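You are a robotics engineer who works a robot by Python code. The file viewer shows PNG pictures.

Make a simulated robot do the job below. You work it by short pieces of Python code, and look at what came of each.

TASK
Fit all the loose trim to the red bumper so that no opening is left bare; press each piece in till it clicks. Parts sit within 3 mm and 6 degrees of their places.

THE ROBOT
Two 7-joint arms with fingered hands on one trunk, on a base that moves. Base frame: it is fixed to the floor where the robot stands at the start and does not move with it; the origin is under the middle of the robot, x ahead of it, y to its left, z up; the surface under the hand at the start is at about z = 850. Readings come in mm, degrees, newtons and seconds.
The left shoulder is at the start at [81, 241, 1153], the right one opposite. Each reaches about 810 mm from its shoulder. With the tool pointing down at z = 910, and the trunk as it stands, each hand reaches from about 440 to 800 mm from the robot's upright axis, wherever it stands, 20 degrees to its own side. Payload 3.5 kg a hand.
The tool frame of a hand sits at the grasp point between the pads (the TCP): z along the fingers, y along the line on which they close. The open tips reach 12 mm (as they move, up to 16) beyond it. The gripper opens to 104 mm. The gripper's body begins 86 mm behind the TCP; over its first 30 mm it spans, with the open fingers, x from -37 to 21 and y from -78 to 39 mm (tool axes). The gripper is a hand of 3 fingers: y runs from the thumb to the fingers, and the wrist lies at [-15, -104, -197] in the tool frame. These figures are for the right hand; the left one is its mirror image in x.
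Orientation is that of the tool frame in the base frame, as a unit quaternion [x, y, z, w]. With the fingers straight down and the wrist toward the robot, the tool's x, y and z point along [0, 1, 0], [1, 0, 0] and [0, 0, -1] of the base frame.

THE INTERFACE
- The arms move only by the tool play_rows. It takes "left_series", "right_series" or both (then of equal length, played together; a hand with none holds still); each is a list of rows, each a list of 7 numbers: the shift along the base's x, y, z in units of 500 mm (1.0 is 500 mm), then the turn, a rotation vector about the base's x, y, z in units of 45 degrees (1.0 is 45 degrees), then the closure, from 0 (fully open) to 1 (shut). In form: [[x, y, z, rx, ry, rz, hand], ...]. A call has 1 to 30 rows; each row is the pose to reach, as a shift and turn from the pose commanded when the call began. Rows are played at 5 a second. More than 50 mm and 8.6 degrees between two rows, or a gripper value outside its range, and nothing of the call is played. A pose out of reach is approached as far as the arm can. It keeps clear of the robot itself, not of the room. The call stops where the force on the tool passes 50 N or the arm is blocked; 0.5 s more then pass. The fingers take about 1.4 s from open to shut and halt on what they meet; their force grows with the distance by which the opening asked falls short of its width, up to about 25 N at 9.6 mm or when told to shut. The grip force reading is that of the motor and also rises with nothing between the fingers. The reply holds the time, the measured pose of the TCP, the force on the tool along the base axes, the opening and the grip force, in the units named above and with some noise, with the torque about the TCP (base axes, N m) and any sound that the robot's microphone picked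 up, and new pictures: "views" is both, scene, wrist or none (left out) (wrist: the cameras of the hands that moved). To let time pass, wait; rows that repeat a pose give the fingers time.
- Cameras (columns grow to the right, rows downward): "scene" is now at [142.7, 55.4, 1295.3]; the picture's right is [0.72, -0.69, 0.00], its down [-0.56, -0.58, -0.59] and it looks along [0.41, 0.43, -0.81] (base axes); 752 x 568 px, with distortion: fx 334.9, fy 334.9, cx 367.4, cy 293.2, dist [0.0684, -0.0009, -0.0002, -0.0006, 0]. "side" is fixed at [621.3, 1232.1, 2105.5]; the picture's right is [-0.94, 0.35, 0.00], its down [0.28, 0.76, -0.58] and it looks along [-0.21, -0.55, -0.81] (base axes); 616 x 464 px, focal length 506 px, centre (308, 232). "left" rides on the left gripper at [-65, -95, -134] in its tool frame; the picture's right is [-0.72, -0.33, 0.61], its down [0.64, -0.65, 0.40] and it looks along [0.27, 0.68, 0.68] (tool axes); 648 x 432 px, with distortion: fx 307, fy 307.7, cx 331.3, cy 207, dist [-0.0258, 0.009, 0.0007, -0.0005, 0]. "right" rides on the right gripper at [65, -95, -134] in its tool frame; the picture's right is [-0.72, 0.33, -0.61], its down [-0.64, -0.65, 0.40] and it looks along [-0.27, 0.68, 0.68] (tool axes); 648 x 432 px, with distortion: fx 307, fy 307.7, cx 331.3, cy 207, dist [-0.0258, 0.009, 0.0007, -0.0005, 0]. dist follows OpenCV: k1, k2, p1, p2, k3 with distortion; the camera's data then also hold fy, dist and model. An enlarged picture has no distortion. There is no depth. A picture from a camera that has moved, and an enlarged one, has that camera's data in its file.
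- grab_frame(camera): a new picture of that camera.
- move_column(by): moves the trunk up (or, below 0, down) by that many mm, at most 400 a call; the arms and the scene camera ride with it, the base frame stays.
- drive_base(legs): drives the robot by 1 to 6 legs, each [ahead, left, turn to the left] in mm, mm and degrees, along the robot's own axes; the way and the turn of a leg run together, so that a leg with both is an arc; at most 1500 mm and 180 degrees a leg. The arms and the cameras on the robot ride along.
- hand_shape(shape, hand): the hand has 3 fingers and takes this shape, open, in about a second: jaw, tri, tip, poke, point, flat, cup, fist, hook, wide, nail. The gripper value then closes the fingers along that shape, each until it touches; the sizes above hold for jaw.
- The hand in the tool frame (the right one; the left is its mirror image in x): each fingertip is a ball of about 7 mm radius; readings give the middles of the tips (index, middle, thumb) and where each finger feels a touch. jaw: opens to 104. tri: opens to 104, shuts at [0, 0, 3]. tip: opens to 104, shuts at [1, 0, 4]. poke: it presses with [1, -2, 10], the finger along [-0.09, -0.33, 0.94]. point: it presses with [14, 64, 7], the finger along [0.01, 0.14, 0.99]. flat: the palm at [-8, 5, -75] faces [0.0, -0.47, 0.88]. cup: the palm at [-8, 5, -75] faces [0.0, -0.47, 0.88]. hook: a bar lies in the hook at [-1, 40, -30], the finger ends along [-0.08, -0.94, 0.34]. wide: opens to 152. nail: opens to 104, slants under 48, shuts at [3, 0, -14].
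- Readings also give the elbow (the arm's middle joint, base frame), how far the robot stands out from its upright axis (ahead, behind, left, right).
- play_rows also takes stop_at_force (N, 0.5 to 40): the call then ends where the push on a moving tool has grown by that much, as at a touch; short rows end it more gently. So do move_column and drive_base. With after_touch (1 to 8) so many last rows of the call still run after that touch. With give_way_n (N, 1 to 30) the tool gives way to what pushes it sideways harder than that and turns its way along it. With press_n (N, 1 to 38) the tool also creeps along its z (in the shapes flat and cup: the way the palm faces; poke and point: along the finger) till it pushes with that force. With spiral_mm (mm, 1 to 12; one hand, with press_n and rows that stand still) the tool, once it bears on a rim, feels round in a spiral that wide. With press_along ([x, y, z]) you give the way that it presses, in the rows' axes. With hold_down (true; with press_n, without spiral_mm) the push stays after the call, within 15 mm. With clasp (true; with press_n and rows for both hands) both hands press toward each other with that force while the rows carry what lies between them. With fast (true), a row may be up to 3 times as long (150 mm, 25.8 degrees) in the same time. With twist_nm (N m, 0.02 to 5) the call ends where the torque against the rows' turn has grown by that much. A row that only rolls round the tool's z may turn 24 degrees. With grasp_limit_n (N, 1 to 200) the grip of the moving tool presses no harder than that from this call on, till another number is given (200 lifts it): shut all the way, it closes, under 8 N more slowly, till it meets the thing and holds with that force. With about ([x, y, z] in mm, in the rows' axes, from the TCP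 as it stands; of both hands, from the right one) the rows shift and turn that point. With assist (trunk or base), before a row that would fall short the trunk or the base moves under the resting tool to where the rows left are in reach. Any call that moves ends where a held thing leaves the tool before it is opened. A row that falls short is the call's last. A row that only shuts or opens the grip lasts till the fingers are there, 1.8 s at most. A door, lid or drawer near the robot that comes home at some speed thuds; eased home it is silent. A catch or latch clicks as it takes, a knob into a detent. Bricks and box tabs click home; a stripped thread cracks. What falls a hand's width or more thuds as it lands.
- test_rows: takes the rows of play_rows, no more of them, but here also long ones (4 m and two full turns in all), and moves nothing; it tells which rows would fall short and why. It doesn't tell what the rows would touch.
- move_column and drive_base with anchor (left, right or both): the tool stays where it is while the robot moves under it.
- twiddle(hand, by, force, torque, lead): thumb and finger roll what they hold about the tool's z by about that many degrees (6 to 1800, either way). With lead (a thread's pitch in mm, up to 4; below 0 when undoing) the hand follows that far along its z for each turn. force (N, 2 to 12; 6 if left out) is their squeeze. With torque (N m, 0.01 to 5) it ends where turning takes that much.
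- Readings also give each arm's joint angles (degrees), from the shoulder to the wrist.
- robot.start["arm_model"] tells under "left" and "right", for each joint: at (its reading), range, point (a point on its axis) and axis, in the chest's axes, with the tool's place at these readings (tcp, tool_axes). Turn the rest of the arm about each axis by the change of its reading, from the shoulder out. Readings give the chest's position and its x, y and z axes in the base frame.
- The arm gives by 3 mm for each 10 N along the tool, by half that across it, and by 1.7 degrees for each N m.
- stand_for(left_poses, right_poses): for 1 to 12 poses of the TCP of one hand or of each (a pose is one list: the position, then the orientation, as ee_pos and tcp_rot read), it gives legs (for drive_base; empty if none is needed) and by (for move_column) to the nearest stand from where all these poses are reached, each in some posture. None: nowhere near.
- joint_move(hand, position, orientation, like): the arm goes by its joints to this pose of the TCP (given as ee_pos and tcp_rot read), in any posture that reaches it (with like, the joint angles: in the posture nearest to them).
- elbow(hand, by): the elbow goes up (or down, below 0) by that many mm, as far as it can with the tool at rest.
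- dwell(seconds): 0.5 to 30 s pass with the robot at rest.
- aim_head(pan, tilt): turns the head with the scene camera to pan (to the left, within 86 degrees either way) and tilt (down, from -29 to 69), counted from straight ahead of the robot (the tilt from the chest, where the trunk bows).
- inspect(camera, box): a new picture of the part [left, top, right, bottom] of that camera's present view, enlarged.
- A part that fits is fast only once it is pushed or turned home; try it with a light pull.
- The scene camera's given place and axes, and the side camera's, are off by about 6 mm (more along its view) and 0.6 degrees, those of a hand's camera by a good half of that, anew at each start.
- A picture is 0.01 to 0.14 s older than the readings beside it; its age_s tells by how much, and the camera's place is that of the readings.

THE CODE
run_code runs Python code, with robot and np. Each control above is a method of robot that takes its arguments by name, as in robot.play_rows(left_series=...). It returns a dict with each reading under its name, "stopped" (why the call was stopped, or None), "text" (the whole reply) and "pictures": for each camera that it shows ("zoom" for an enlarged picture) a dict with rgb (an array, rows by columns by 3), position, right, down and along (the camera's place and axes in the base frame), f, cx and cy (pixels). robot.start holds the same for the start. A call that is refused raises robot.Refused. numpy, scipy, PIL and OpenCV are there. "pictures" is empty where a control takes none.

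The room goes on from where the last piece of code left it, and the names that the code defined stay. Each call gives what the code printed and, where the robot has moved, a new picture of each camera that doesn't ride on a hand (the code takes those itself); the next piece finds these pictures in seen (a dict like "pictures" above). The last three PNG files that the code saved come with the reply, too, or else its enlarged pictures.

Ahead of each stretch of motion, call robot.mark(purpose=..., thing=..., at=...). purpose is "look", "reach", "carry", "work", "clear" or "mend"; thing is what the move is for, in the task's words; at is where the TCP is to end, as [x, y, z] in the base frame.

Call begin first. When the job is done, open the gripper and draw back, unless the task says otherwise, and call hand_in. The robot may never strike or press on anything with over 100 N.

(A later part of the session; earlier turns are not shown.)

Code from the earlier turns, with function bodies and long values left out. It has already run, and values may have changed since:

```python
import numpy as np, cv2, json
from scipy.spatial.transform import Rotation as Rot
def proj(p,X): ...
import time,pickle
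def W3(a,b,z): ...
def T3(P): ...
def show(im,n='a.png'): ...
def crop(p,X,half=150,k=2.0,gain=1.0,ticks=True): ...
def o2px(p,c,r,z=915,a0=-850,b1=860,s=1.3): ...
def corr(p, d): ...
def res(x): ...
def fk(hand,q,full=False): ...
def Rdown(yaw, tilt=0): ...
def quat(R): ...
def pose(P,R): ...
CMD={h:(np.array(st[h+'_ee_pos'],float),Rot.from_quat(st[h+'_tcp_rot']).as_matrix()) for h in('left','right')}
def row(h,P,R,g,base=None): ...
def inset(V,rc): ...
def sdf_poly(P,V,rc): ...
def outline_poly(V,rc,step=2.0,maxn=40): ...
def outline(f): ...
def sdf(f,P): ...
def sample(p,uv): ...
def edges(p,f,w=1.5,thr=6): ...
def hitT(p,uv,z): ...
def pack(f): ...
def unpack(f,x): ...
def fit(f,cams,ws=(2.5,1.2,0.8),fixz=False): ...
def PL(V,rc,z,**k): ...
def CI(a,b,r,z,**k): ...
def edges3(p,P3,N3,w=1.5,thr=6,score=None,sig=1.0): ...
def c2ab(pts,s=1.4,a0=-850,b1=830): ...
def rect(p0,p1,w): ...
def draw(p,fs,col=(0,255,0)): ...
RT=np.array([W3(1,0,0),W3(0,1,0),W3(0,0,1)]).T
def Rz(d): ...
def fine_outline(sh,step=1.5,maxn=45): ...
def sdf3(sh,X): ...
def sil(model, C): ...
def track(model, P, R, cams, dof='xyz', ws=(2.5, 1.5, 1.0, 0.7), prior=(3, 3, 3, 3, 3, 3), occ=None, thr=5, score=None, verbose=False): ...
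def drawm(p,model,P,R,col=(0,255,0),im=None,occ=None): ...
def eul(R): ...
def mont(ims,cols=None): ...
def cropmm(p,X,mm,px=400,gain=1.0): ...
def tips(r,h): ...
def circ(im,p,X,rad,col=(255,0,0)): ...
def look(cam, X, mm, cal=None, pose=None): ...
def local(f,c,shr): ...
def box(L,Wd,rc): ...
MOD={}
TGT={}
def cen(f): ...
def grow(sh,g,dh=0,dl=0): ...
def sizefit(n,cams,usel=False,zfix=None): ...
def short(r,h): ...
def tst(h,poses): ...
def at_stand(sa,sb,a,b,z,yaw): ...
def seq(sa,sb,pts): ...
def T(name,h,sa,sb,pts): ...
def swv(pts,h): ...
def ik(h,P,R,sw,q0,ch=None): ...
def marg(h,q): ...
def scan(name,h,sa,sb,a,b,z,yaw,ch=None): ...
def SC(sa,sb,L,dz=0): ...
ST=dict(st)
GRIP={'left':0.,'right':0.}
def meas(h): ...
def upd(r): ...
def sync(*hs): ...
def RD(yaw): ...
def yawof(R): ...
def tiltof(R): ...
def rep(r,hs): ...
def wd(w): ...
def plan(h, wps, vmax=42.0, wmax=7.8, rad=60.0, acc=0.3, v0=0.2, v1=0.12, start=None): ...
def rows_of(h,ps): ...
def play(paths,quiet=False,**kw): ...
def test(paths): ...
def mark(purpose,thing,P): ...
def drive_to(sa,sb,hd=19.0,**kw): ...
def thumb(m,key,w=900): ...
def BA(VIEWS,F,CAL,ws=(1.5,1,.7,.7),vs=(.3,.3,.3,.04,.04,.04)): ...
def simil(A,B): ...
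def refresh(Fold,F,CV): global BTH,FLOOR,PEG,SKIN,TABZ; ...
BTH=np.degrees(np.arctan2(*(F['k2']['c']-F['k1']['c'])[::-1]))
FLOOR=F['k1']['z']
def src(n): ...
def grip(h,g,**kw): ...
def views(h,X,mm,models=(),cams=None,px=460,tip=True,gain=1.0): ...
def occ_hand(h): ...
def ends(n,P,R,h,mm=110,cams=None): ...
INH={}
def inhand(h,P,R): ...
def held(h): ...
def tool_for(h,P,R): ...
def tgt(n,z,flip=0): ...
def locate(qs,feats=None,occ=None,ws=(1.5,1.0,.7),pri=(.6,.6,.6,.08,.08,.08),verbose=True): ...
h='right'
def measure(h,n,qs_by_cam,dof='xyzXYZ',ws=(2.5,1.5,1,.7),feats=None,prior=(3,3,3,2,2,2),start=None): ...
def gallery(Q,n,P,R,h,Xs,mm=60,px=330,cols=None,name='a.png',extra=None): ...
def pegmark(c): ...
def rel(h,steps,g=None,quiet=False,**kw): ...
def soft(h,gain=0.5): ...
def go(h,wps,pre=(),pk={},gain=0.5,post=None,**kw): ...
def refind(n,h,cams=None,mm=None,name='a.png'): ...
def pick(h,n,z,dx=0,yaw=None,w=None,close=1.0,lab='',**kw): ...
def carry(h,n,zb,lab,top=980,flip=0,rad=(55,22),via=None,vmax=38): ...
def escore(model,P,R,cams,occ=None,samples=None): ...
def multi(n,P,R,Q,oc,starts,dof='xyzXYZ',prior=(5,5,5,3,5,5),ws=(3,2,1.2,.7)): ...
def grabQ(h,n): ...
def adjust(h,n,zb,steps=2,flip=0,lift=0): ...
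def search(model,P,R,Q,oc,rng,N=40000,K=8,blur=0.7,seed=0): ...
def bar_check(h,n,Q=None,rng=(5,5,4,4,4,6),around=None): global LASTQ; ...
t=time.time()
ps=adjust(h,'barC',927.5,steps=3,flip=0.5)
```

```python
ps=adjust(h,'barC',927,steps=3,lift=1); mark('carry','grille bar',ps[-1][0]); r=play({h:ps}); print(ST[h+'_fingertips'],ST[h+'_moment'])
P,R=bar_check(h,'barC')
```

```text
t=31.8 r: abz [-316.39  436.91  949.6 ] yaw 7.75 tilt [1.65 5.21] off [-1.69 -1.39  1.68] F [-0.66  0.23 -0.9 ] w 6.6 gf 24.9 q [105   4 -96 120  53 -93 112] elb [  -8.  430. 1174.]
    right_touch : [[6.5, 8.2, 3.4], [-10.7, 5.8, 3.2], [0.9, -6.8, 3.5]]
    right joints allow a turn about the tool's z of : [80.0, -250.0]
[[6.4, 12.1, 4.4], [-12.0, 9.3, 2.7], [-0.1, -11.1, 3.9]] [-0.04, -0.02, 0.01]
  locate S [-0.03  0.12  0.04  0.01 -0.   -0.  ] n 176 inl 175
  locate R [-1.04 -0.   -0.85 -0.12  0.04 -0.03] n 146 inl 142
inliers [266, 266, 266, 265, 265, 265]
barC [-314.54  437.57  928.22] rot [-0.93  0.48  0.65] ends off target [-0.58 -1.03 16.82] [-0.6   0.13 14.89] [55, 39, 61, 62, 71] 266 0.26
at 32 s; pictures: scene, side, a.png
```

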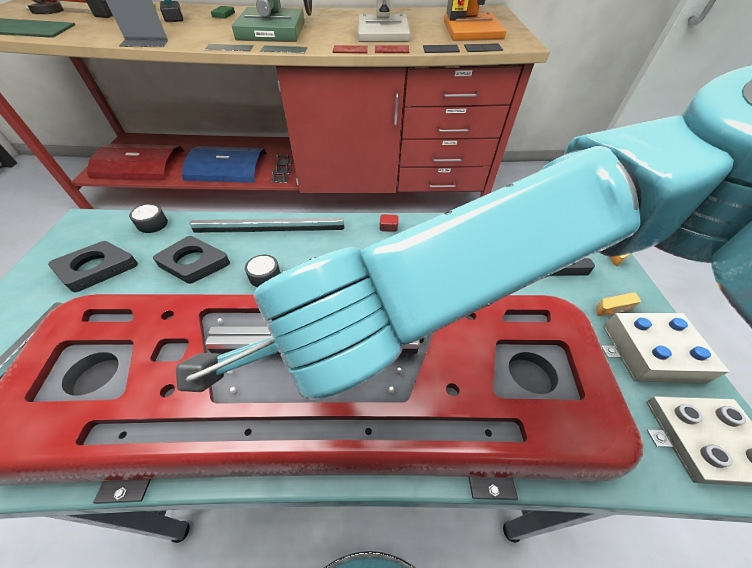

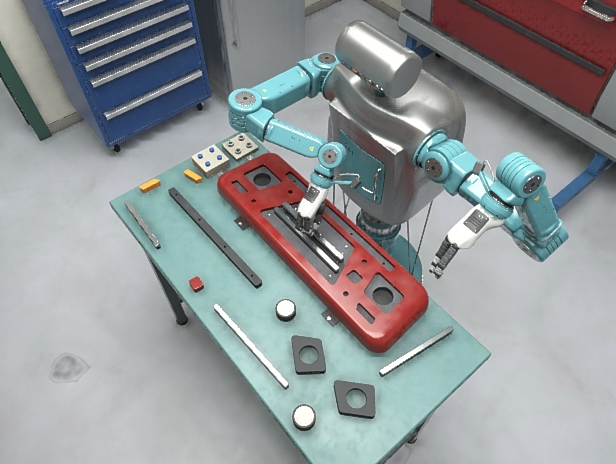

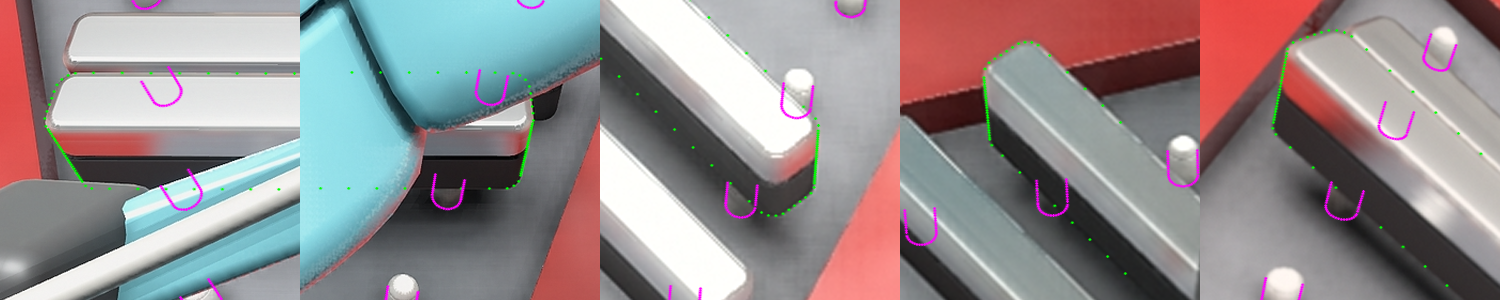

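```python
def lower(h,n,z1,z2,f,flip=0,step=1.6,**kw):
    ps=adjust(h,n,z1,steps=2,flip=flip); P1,R1,g=ps[-1]; k=max(1,int(np.ceil((z1-z2)/step)))
    ps+=[(P1-[0,0,(z1-z2)*i/k],R1,g) for i in range(1,k+1)]
    return play({h:ps},stop_at_force=f,**kw)
mark('work','grille bar',tool_for(h,*tgt('barC',FLOOR))[0])
r=lower(h,'barC',926,917,4); print(ST[h+'_fingertips'])
P,R=bar_check(h,'barC',rng=(3,3,3,3,2,2))
```

```text
STOPPED: stopped in row 7 (right hand): the force on the tool changed by as much as was asked; the commanded pose now lies on the row's line, as far along as the tool got
t=33.8 r: abz [-316.39  437.54  943.  ] yaw 7.73 tilt [2.58 4.63] off [0. 0. 0.] F [ 0.18 -1.01 -0.8 ] w 6.4 gf 24.8 q [104   3 -97 121  51 -93 113] elb [ -11.  430. 1170.]
    right_touch : [[10.1, 7.1, 3.7], [-11.1, 5.5, 3.3], [0.7, -7.1, 3.5]]
    right joints allow a turn about the tool's z of : [70.0, -80.0]
    stopped in row 7 (right hand) : the force on the tool changed by as much as was asked; the commanded pose now lies on the row's line, as far along as the tool got
[[9.5, 11.0, 4.0], [-10.8, 10.4, 2.6], [1.0, -12.5, 3.0]]
  locate S [-0.04  0.08  0.01  0.    0.    0.  ] n 157 inl 155
  locate R [-0.01  0.14 -0.58  0.14 -0.   -0.12] n 124 inl 118
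inliers [164, 161, 158, 158, 153, 103]
barC [-316.52  435.1   919.74] rot [ 0.08 -0.95  3.54] ends off target [-2.33 -9.35  5.45] [-2.8   3.5   9.29] [50, 13, 55, 44, 60] 164 0.41
at 34 s; pictures: scene, side, a.png
```

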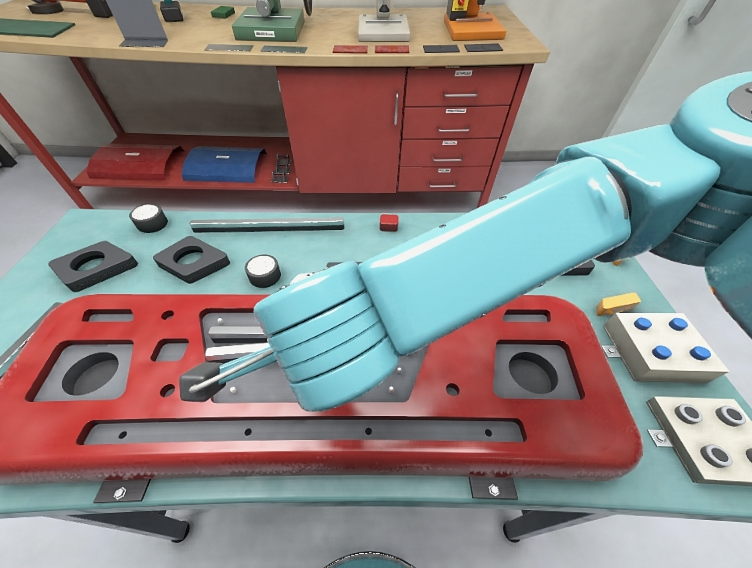

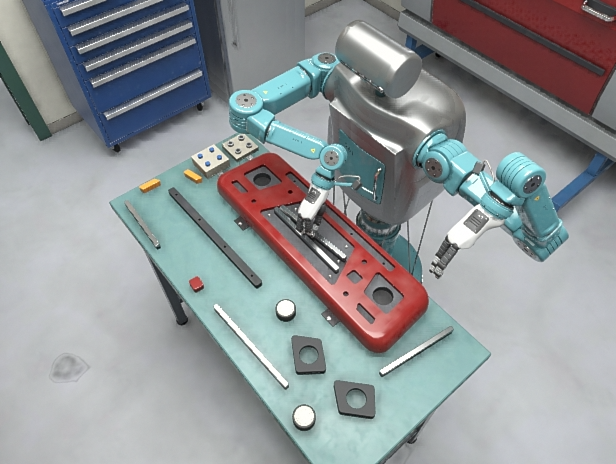

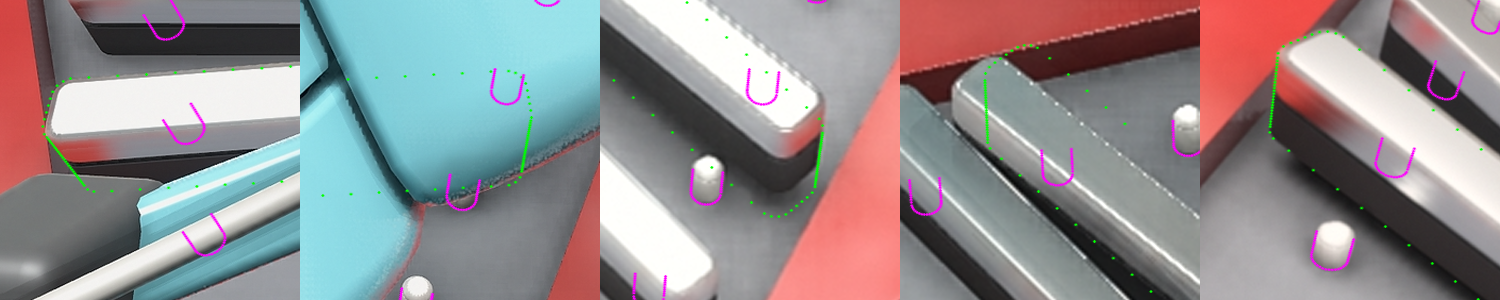

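```python
P,R=bar_check(h,'barC',Q=LASTQ,around=tgt('barC',922,flip=4),rng=(5,5,4,5,3,4))
print(T3(tips(ST,h)),INH[h][0])
X=meas(h)[0]-[0,0,8]; qs=[look(c,X,70) for c in('side','right')]; ims=[]
for q in qs:
    c=cropmm(q,X,75,600); im=c['rgb']
    for T_ in tips(ST,h): circ(im,c,T_,7)
    ims.append(im)
show(mont(ims),'b.png')
```

```text
inliers [213, 211, 211, 209, 209, 142]
barC [-315.16  437.94  921.5 ] rot [ 0.56 -0.5   5.71] ends off target [ -0.63 -10.87   8.12] [-1.78 10.71 10.14] [51, 3, 79, 65, 72] 213 0.27
[[-327.57  447.29  940.33]
 [-307.33  449.44  940.19]
 [-315.94  425.17  939.39]] [-2.86 -0.96 21.33]
at 34 s; pictures: a.png, b.png
```

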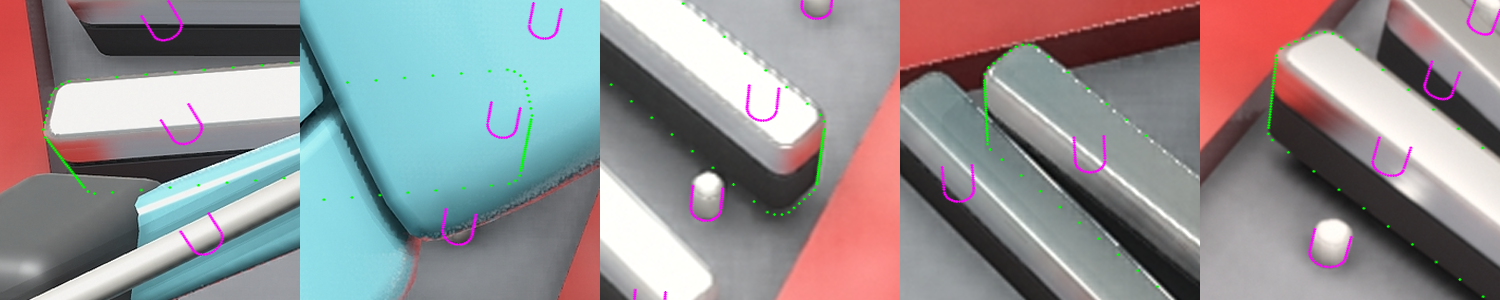

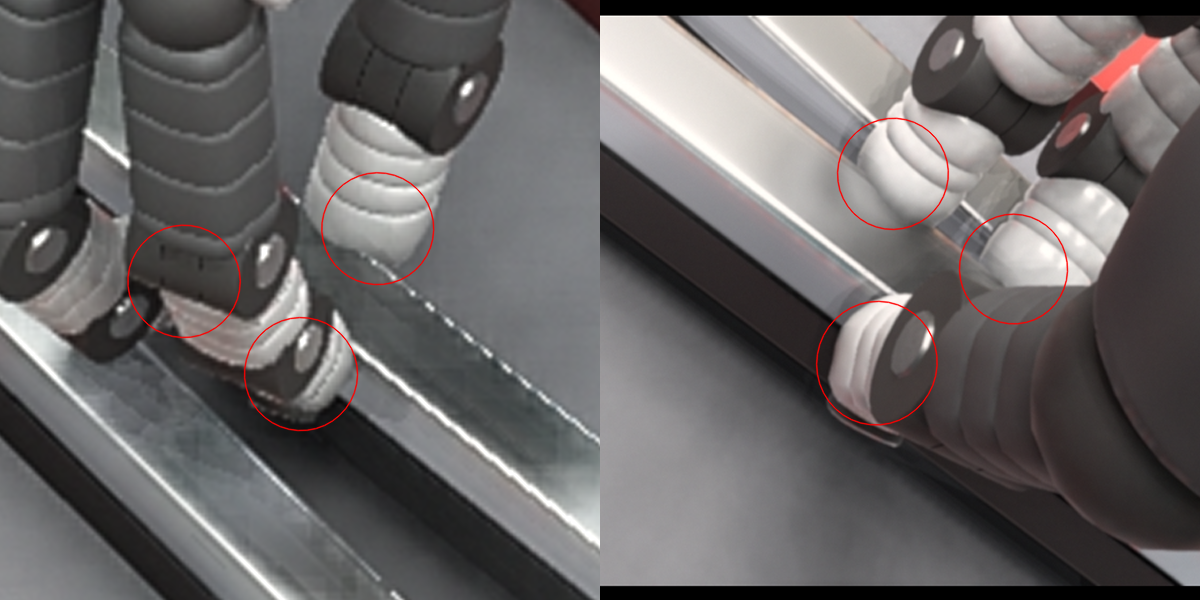

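```python
ROLL=0
def tgt(n,z,flip=0): return W3(TGT[n][0],TGT[n][1],z),RT@Rz(BTH)@Rot.from_euler('x',ROLL,degrees=True).as_matrix()@Rz(flip)
ROLL=10
P,R=held(h); INH[h]=inhand(h,P,Rz(-5)@R)
sync(h); P0,R0=CMD[h]; P1,R1=tool_for(h,*tgt('barC',929))
mark('mend','grille bar',P1)
r=go(h,[(P0+[0,0,8],R0),(P1,R1)],pk=dict(vmax=5,wmax=3,rad=3,v0=.5,v1=.4),gain=0); print(ST[h+'_fingertips'])
P,R=bar_check(h,'barC')
```

```text
t=35.4 r: abz [-313.1   434.19  949.5 ] yaw 7.53 tilt [12.25  4.97] off [ 1.87  0.08 -0.66] F [ 0.63 -0.01 -1.1 ] w 6.9 gf 24.6 q [ 106    0 -100  125   43 -100  119] elb [ -27.  428. 1178.]
    right_touch : [[9.2, 7.5, 3.4], [-10.5, 6.2, 2.7], [1.3, -6.5, 3.0]]
    right joints allow a turn about the tool's z of : [60.0, -80.0]
[[8.7, 11.6, 4.2], [-10.8, 10.4, 2.6], [1.0, -12.5, 3.0]]
  locate S [ 0.1   0.05  0.02  0.   -0.02 -0.01] n 138 inl 134
  locate R [ 0.93 -0.37 -1.79  0.01  0.01 -0.18] n 149 inl 143
inliers [227, 226, 226, 226, 223, 107]
barC [-313.75  438.68  929.21] rot [10.35  1.65  5.16] ends off target [ 0.72 -9.02 20.18] [-0.31 10.34 13.5 ] [62, 0, 79, 75, 75] 227 0.4
at 35 s; pictures: scene, side, a.png
```

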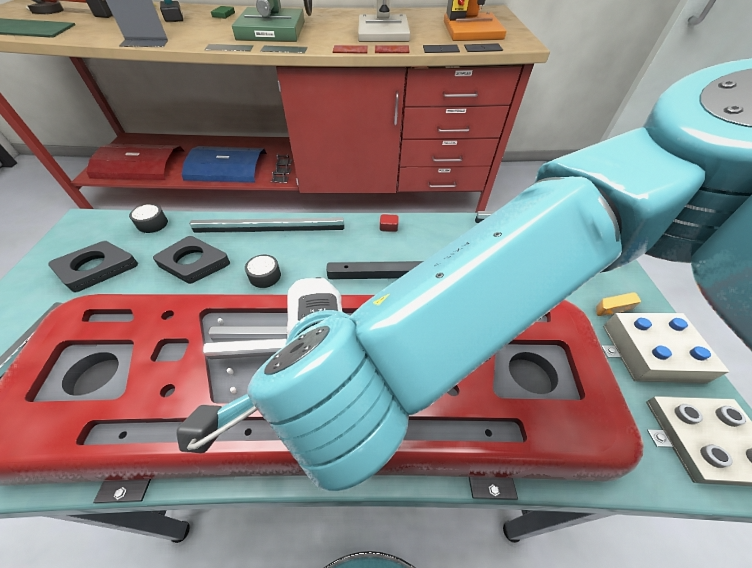

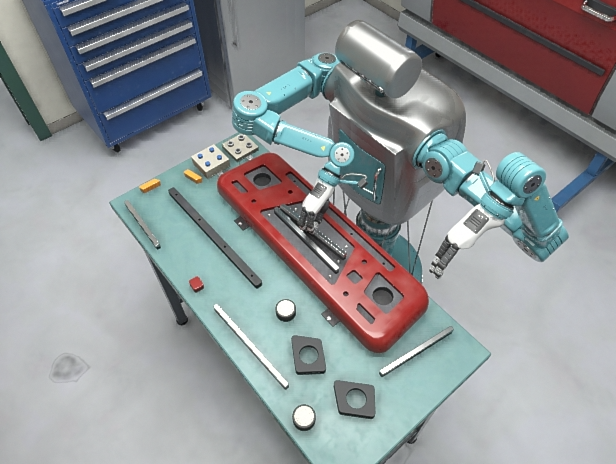

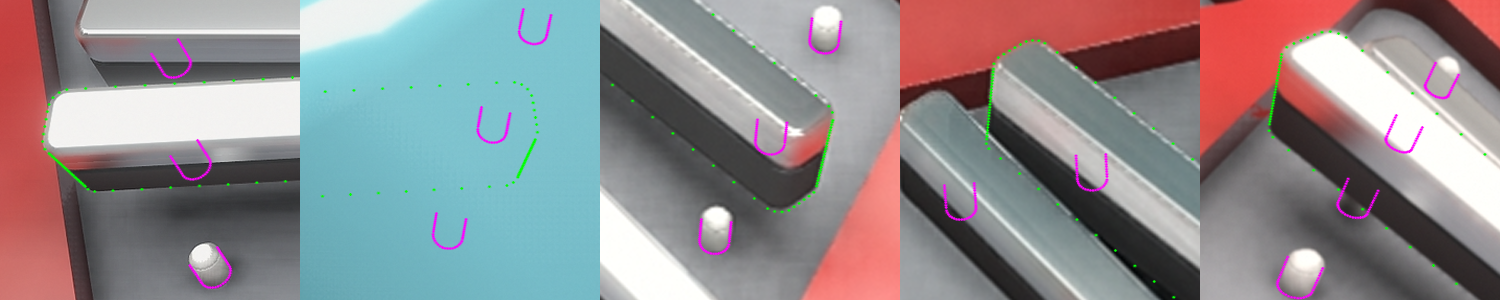

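```python
ps=adjust(h,'barC',928,steps=5,flip=1.0); mark('mend','grille bar',ps[-1][0]); r=play({h:ps}); print(ST[h+'_fingertips'])
r=upd(robot.dwell(seconds=1.5)); print(ST[h+'_fingertips'])
P,R=bar_check(h,'barC')
```

```text
t=36.9 r: abz [-314.18  433.51  948.7 ] yaw 3.89 tilt [12.29  2.47] off [ 0.07 -0.1   0.38] F [-0.23 -1.29 -0.6 ] w 7.1 gf 25.1 q [ 102   -2  -98  122   44 -106  118] elb [ -41.  426. 1162.]
    right_touch : [[1.4, 8.5, 3.2], [-9.2, 7.1, 3.1], [0.2, -7.6, 3.3]]
    right joints allow a turn about the tool's z of : [60.0, -90.0]
[[1.3, 10.9, 3.3], [-9.8, 11.2, 3.3], [-0.8, -11.9, 3.3]]
[[1.0, 11.5, 3.9], [-11.2, 10.3, 3.6], [-1.0, -11.3, 2.5]]
  locate S [ 0.16  0.12 -0.03  0.   -0.02  0.01] n 156 inl 156
  locate R [-0.24 -0.34 -1.47 -0.01  0.01 -0.19] n 134 inl 129
inliers [206, 194, 186, 181, 177, 64]
barC [-309.91  438.79  927.89] rot [10.13 -0.81 -4.48] ends off target [ 4.41 10.55 13.87] [ 3.68 -9.02 17.16] [52, 0, 75, 65, 67] 206 0.35
at 38 s; pictures: scene, side, a.png
```

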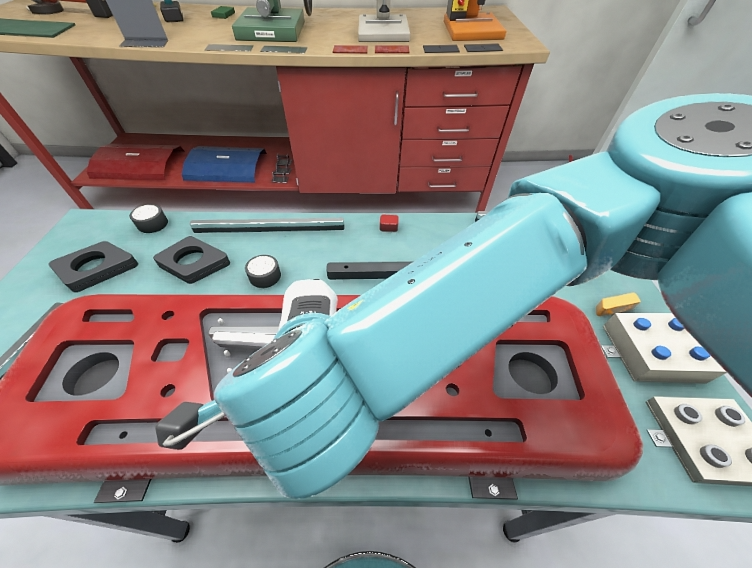

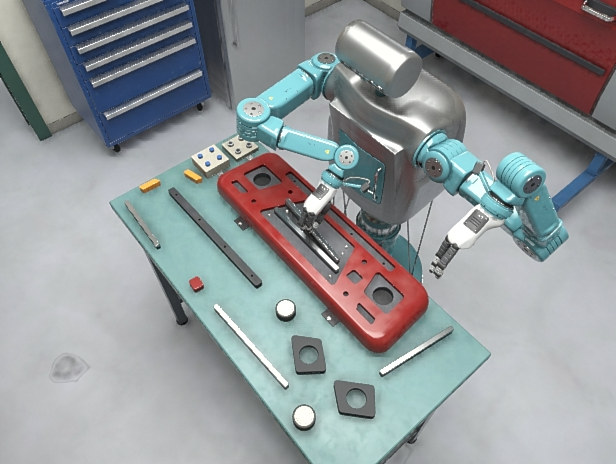

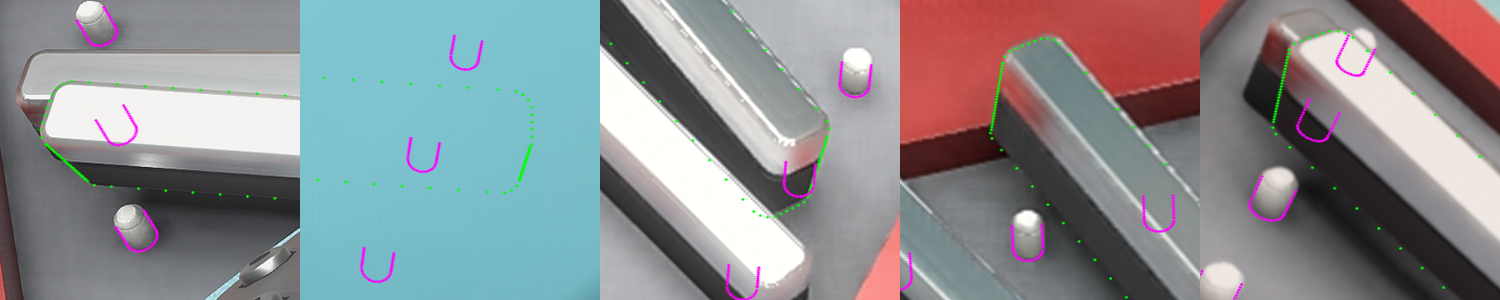

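```python
ps=adjust(h,'barC',928.5,steps=4,flip=-1.5); mark('mend','grille bar',ps[-1][0]); r=play({h:ps},grasp_limit_n=10); print(ST[h+'_fingertips'])
r=upd(robot.dwell(seconds=0.8)); print(ST[h+'_fingertips'],ST[h+'_gripper_force'],ST[h+'_grip_width'])
P,R=bar_check(h,'barC',around=tgt('barC',928.5)); print('in-hand yaw',eul(R)[2]-yawof(meas(h)[1]),INH[h][0])
```

```text
t=39.6 r: abz [-317.7   432.18  950.2 ] yaw 6.92 tilt [12.13  4.35] off [-0.33 -0.52  0.81] F [ 1.13 -0.39 -1.  ] w 7.3 gf 10.3 q [ 102   -1  -98  124   42 -103  117] elb [ -33.  429. 1160.]
    right_touch : [[6.2, 7.2, 3.5], [-9.9, 7.3, 3.8], [-0.7, -7.1, 2.9]]
    right joints allow a turn about the tool's z of : [60.0, -80.0]
[[4.2, 12.2, 3.8], [-11.2, 12.0, 4.5], [-1.3, -12.1, 2.7]]
[[4.2, 12.2, 3.8], [-11.2, 12.0, 4.5], [-1.3, -12.1, 2.7]] 9.9 7.2
  locate S [ 0.14  0.16 -0.02  0.01 -0.02 -0.  ] n 156 inl 150
  locate R [ 0.41  0.07 -1.4   0.04  0.01 -0.06] n 160 inl 150
inliers [241, 240, 238, 235, 230, 108]
barC [-314.57  437.33  928.39] rot [10.5  -0.59  5.78] ends off target [ -0.02 -11.63  14.84] [-1.2  10.24 17.21] [52, 0, 79, 85, 68] 241 0.24
in-hand yaw -1.1402457705568434 [-4.85 -0.15 22.2 ]
at 40 s; pictures: scene, side, a.png
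```

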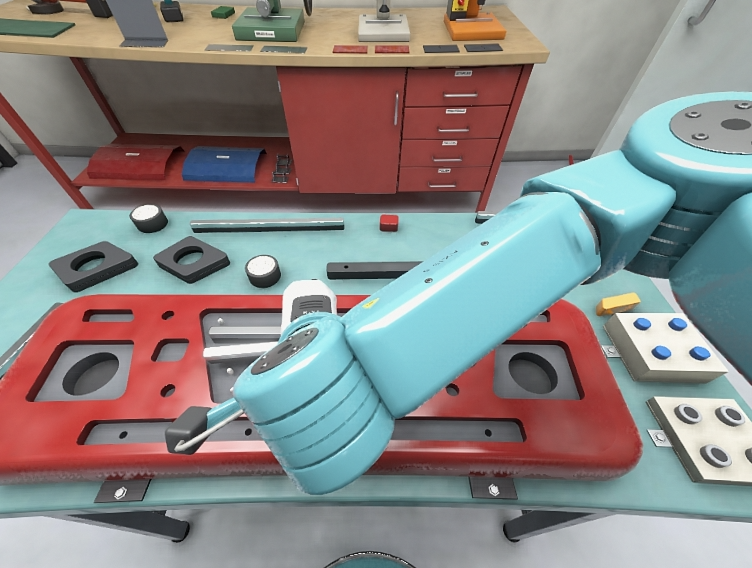

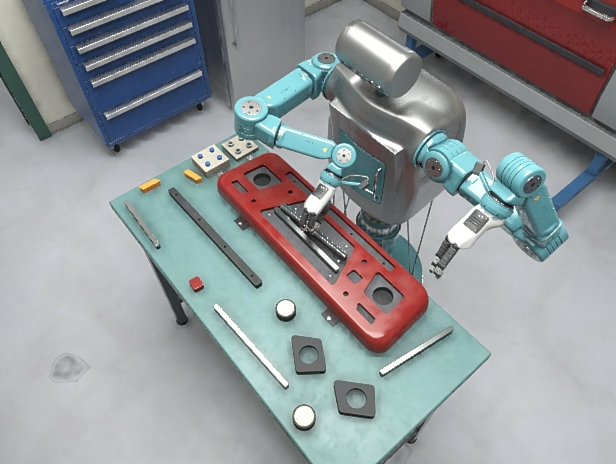

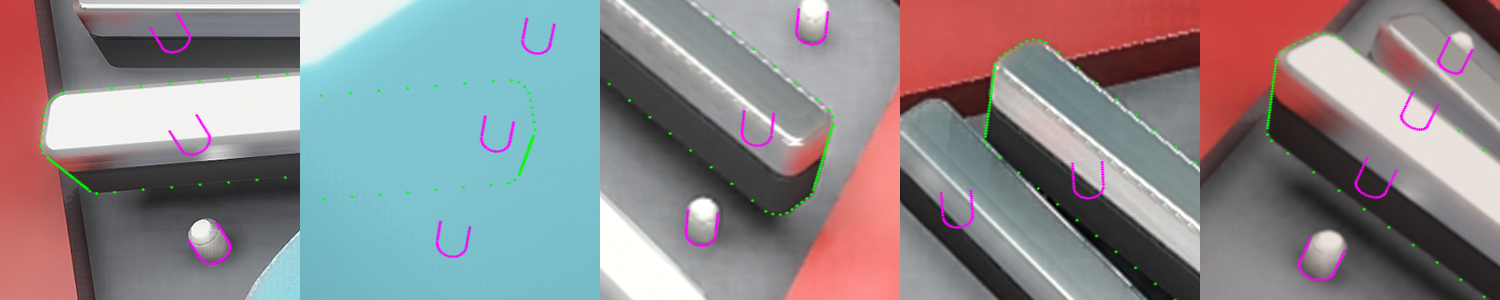

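```python
ps=adjust(h,'barC',927.5,steps=4,flip=-0.3); mark('mend','grille bar',ps[-1][0]); r=play({h:ps}); print(ST[h+'_fingertips'])
P,R=bar_check(h,'barC',around=tgt('barC',927.5)); print('in-hand yaw',eul(R)[2]-yawof(meas(h)[1]),INH[h][0])
```

```text
t=41.6 r: abz [-318.    434.08  949.8 ] yaw 1.21 tilt [11.99  3.63] off [-0.66  0.67  0.31] F [ 0.47 -0.16 -1.  ] w 8.0 gf 9.7 q [ 101   -3  -97  122   44 -107  120] elb [ -43.  424. 1156.]
    right_touch : [[5.5, 6.6, 4.1], [-10.8, 6.5, 3.7], [0.2, -6.9, 2.6]]
    right joints allow a turn about the tool's z of : [60.0, -90.0]
[[6.2, 12.2, 5.1], [-11.2, 12.0, 4.5], [0.2, -12.1, 3.3]]
  locate S [ 0.04  0.1   0.    0.   -0.02  0.01] n 151 inl 148
  locate R [-0.13  0.08 -0.84 -0.01  0.02 -0.25] n 125 inl 121
inliers [236, 234, 234, 233, 232, 123]
barC [-316.12  438.87  927.69] rot [11.34  2.06  1.62] ends off target [-2.05 -1.69 19.49] [-2.29  3.38 11.16] [51, 0, 65, 71, 78] 236 0.31
in-hand yaw 0.40138640700547357 [-3.31  0.02 22.45]
at 42 s; pictures: scene, side, a.png
```

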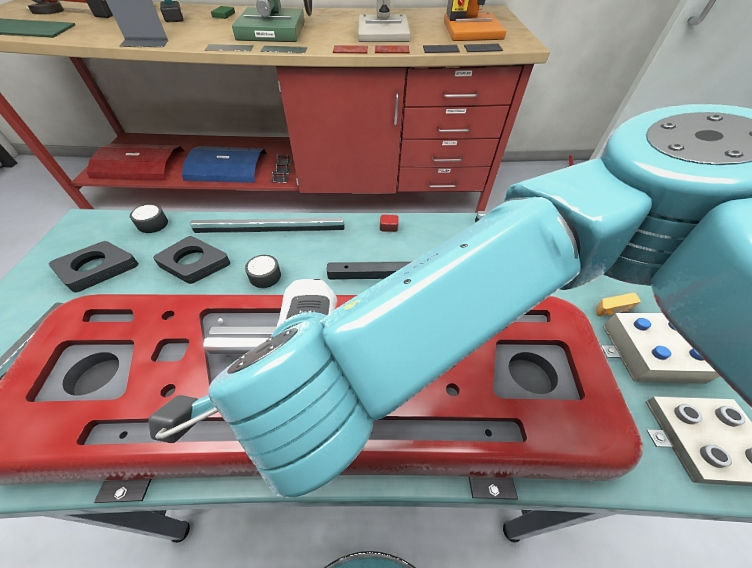

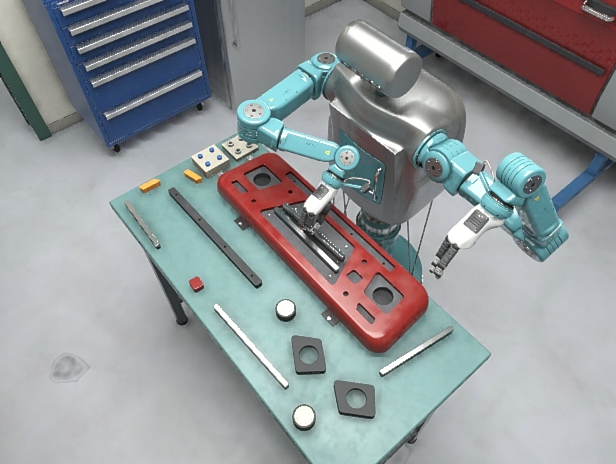

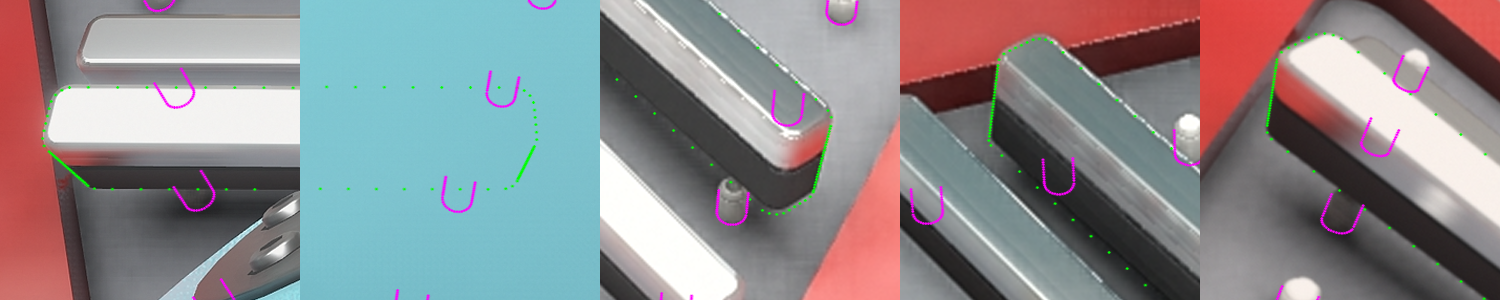

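```python
ps=adjust(h,'barC',927.0,steps=3,lift=.7); mark('mend','grille bar',ps[-1][0]); r=play({h:ps}); print(ST[h+'_fingertips'])
P,R=bar_check(h,'barC',around=tgt('barC',927),rng=(3,3,3,3,3,3)); print('in-hand yaw',eul(R)[2]-yawof(meas(h)[1]),INH[h][0])
```

```text
t=42.5 r: abz [-315.46  435.64  948.3 ] yaw 0.18 tilt [10.66  1.28] off [ 1.28  1.85 -0.83] F [-0.03 -0.09 -1.2 ] w 8.3 gf 9.8 q [ 101   -4  -96  120   46 -108  119] elb [ -51.  425. 1154.]
    right_touch : [[5.5, 6.9, 3.8], [-11.1, 6.8, 4.1], [0.5, -6.4, 2.9]]
    right joints allow a turn about the tool's z of : [60.0, -90.0]
[[6.2, 12.2, 5.1], [-11.2, 12.0, 4.5], [0.2, -12.1, 3.3]]
  locate S [-0.02  0.08 -0.02  0.   -0.    0.  ] n 132 inl 131
  locate R [ 0.2   1.4  -1.88  0.11  0.01  0.  ] n 104 inl 98
inliers [207, 206, 206, 206, 205, 203]
barC [-314.19  438.55  926.86] rot [ 9.47 -0.22 -0.61] ends off target [-0.23  2.49 14.05] [-0.24 -1.42 14.93] [44, 0, 61, 63, 78] 207 0.33
in-hand yaw -0.788416420663577 [-1.75 -1.1  21.58]
at 43 s; pictures: scene, side, a.png
```

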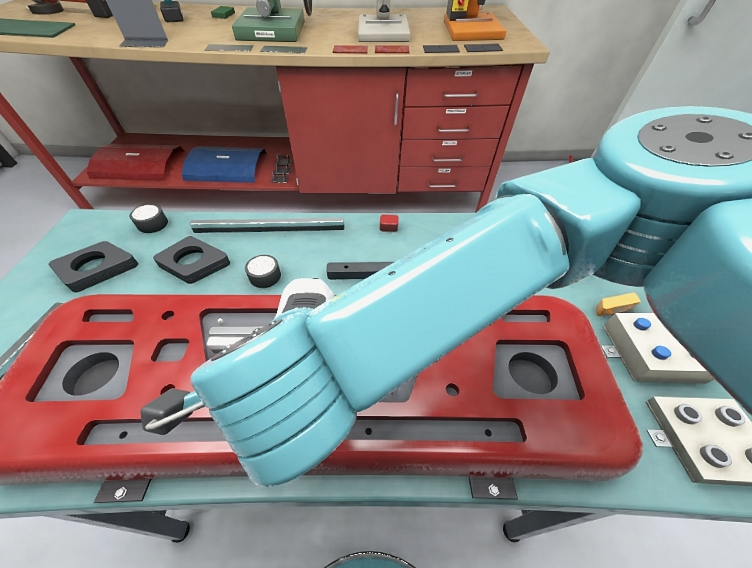

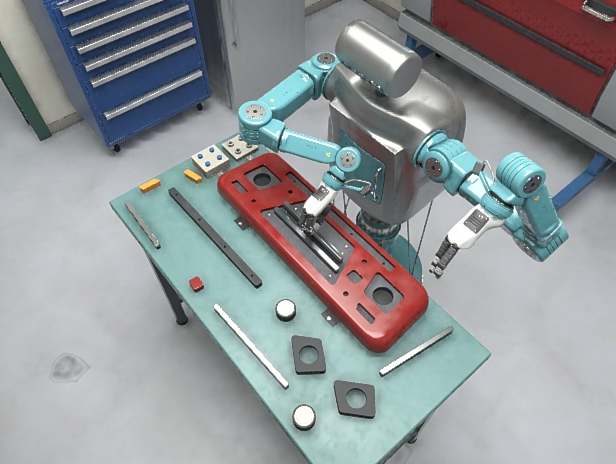

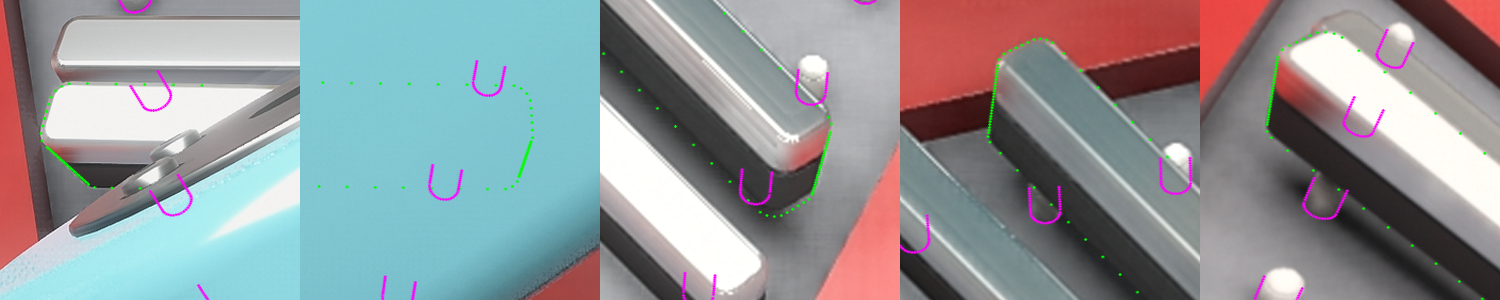

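```python
mark('work','grille bar',tool_for(h,*tgt('barC',919))[0])
def lower(h,n,z1,z2,f,flip=0,step=1.6,**kw):
    ps=adjust(h,n,z1,steps=2,flip=flip); P1,R1,g=ps[-1]; k=max(1,int(np.ceil((z1-z2)/step)))
    ps+=[(P1-[0,0,(z1-z2)*i/k],R1,g) for i in range(1,k+1)]
    return play({h:ps},stop_at_force=f,**kw)
r=lower(h,'barC',926.2,919.3,3,step=1.2); print(ST[h+'_fingertips'])
P,R=bar_check(h,'barC',around=tgt('barC',920.5),rng=(3,4,3,3,3,4)); print('in-hand yaw',eul(R)[2]-yawof(meas(h)[1]),INH[h][0])
```

```text
t=44.5 r: abz [-315.76  433.52  941.8 ] yaw 1.12 tilt [11.07  1.95] off [-0.67 -1.36  1.08] F [-0.28  0.41 -0.3 ] w 8.3 gf 9.1 q [ 100   -3  -98  120   45 -108  120] elb [ -46.  426. 1150.]
    right_touch : [[6.3, 5.9, 4.0], [-11.7, 6.2, 3.9], [0.0, -6.5, 2.9]]
    right joints allow a turn about the tool's z of : [60.0, -90.0]
[[6.2, 12.2, 5.1], [-11.2, 12.0, 4.5], [0.2, -12.1, 3.3]]
  locate S [ 0.08  0.1  -0.01  0.   -0.01  0.  ] n 165 inl 161
  locate R [ 0.27  0.13 -0.71  0.02  0.1  -0.03] n 106 inl 102
inliers [237, 237, 236, 236, 236, 236]
barC [-314.04  437.51  919.58] rot [8.75 0.51 0.62] ends off target [-0.08 -1.03  8.25] [-0.1   0.01  6.17] [49, 0, 84, 81, 77] 237 0.22
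in-hand yaw -0.5031803784299839 [-2.48 -0.4  22.5 ]
at 44 s; pictures: scene, side, a.png
```

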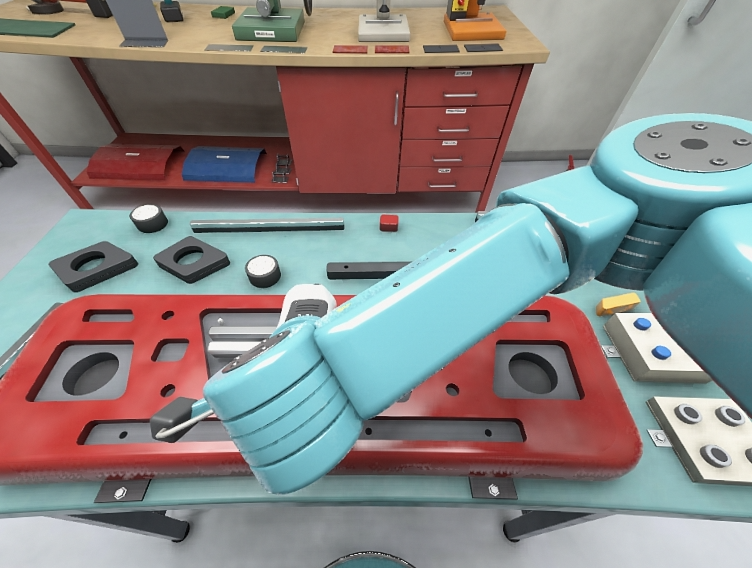

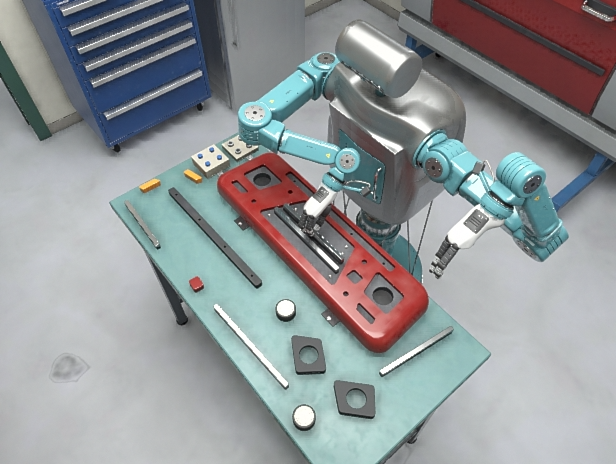

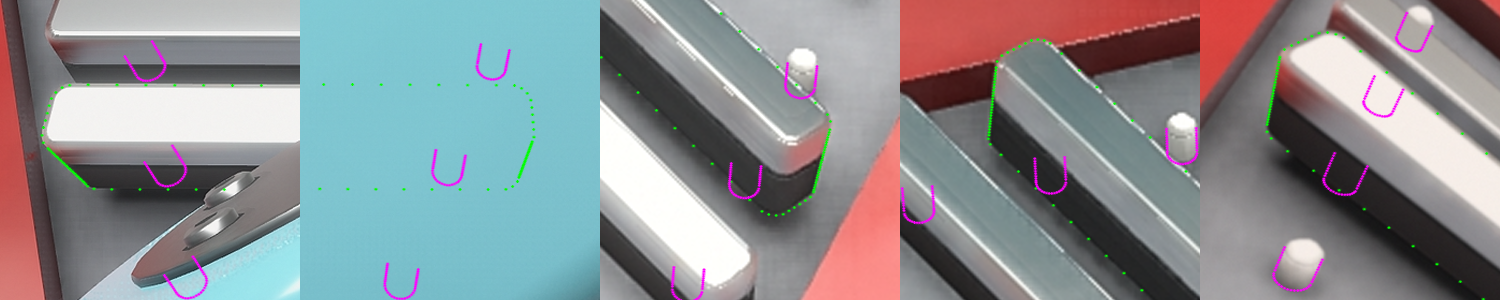

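```python
r=rel(h,[(0,0,-.7),(0,0,-1.3)],stop_at_force=2.5,quiet=True); print(r['stopped'])
r=rel(h,[(0,0,0)],g=wd(16)); print(ST[h+'_fingertips'])
ROLL=0
P,R=bar_check(h,'barC',around=tgt('barC',915),rng=(2,3,4,9,2,2))
```

```text
None
t=46.5 r: abz [-315.74  432.35  939.1 ] yaw 1.12 tilt [11.07  1.95] off [-0.65 -2.53 -0.32] F [-0.07 -0.19 -0.6 ] w 14.4 gf 0.1 q [  98   -3  -96  120   42 -110  118] elb [ -48.  427. 1138.]
    left_mean force : [-0.21, 0.04, 0.22]
    right_mean force : [0.36, 0.08, -0.2]
    right joints allow a turn about the tool's z of : [60.0, -90.0]
[[5.9, 14.4, 4.1], [-10.9, 16.8, 3.3], [0.4, -15.8, 2.7]]
  locate S [ 0.03  0.13  0.01 -0.   -0.01  0.01] n 161 inl 158
  locate R [ 0.15  0.01 -0.    0.14  0.08 -0.08] n 105 inl 99
inliers [276, 275, 275, 275, 274, 273]
barC [-314.    437.59  913.57] rot [ 0.02 -0.08  0.38] ends off target [-0.04 -0.47  1.05] [-0.05 -0.4   1.36] [49, 0, 88, 80, 77] 276 0.14
at 47 s; pictures: scene, side, a.png
```

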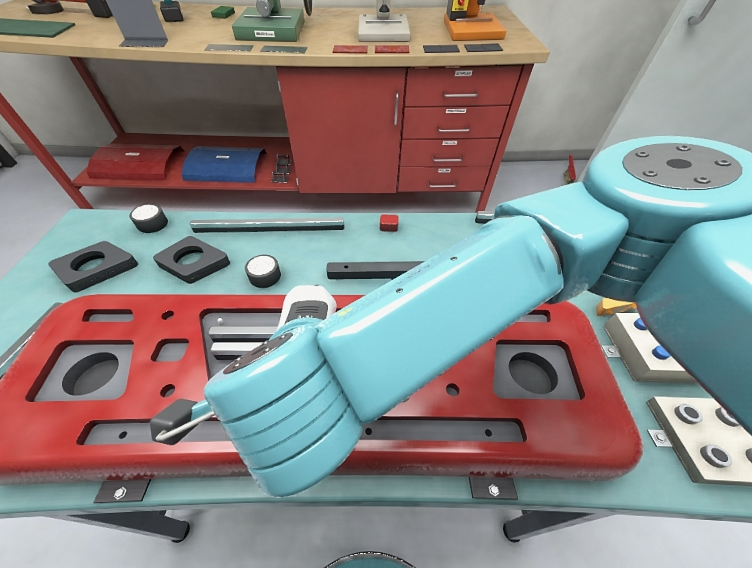

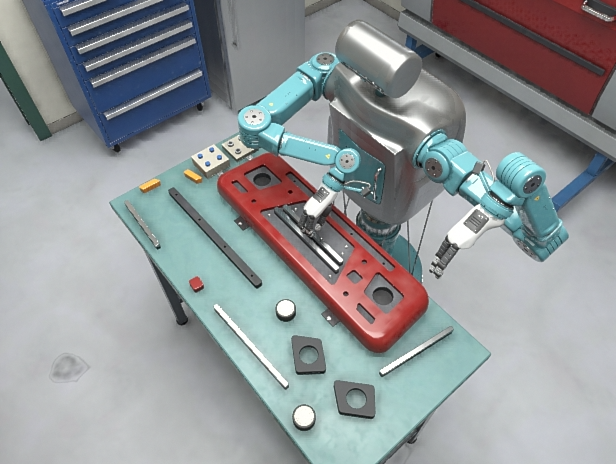

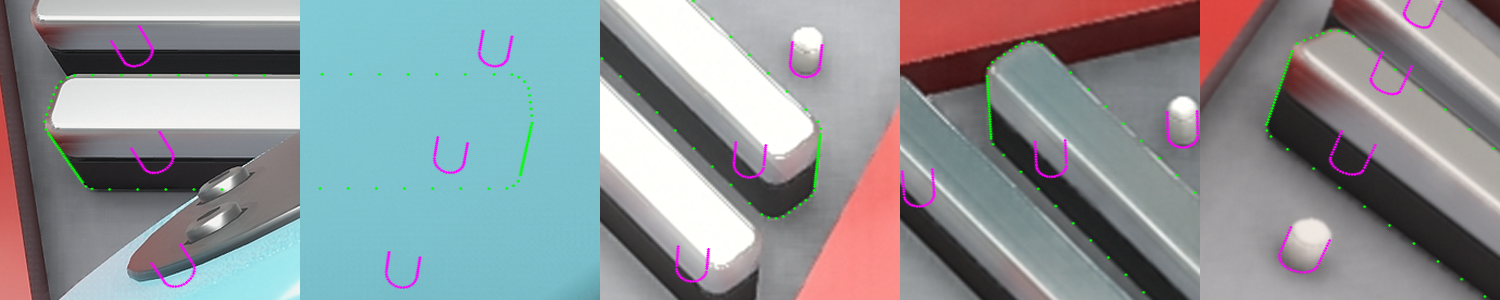

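```python
def press_top(h,n,lab,ztop,f=13,yaw=0,up=7,a=None,b=None,deep=9,dx=-1.5):
    a=TGT[n][0] if a is None else a; b=TGT[n][1] if b is None else b; Rt=RD(yaw)
    Pc=W3(a,b,ztop+10.3)-Rt@[dx*(1 if h=='right' else -1),0,0]; soft(h,.5); P0,R0=CMD[h]; mark('work',lab,Pc)
    g0=GRIP[h]; zz=max(P0[2]+3,Pc[2]+up)
    ps=plan(h,[(np.r_[P0[:2],zz-2],R0,g0),(Pc+[0,0,up],Rt,1.0)],vmax=9,wmax=4,rad=4,v0=.6,v1=.5)
    r=play({h:ps},quiet=True)
    r=rel(h,[(0,0,-z) for z in np.arange(3,up+deep+.1,2.)],stop_at_force=f); return r
r=press_top(h,'barC','grille bar',935.7); print(ST[h+'_fingertips'])
P,R=bar_check(h,'barC',around=tgt('barC',913),rng=(1,1,1.5,2,1,1))
```

```text
t=49.8 r: abz [-316.31  438.68  942.8 ] yaw 0.47 tilt [0.24 0.45] off [-0.86  0.66  4.8 ] F [ 1.48 -0.3  10.4 ] w 0.0 gf 5.4 q [ 103   -1  -94  114   57 -100  114] elb [ -38.  426. 1166.]
    right_touch : [[7.1, 3.1, 8.9], None, None]
    right joints allow a turn about the tool's z of : [80.0, -230.0]
    heard : snap
[[5.9, 2.0, 3.8], [-11.4, 3.0, 3.3], [-0.3, -5.5, 3.2]]
  locate S [ 0.04  0.03 -0.02 -0.01 -0.02 -0.  ] n 151 inl 149
  locate R [ 0.53  0.58 -0.19  0.03  0.02 -0.16] n 95 inl 91
inliers [297, 297, 297, 297, 296, 296]
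barC [-313.98  437.94  912.55] rot [-0.56  0.01  0.35] ends off target [-0.02 -0.06  0.2 ] [-0.02 -0.11  0.16] [24, 70, 77, 68, 76] 297 0.21
at 50 s; pictures: scene, side, a.png
```

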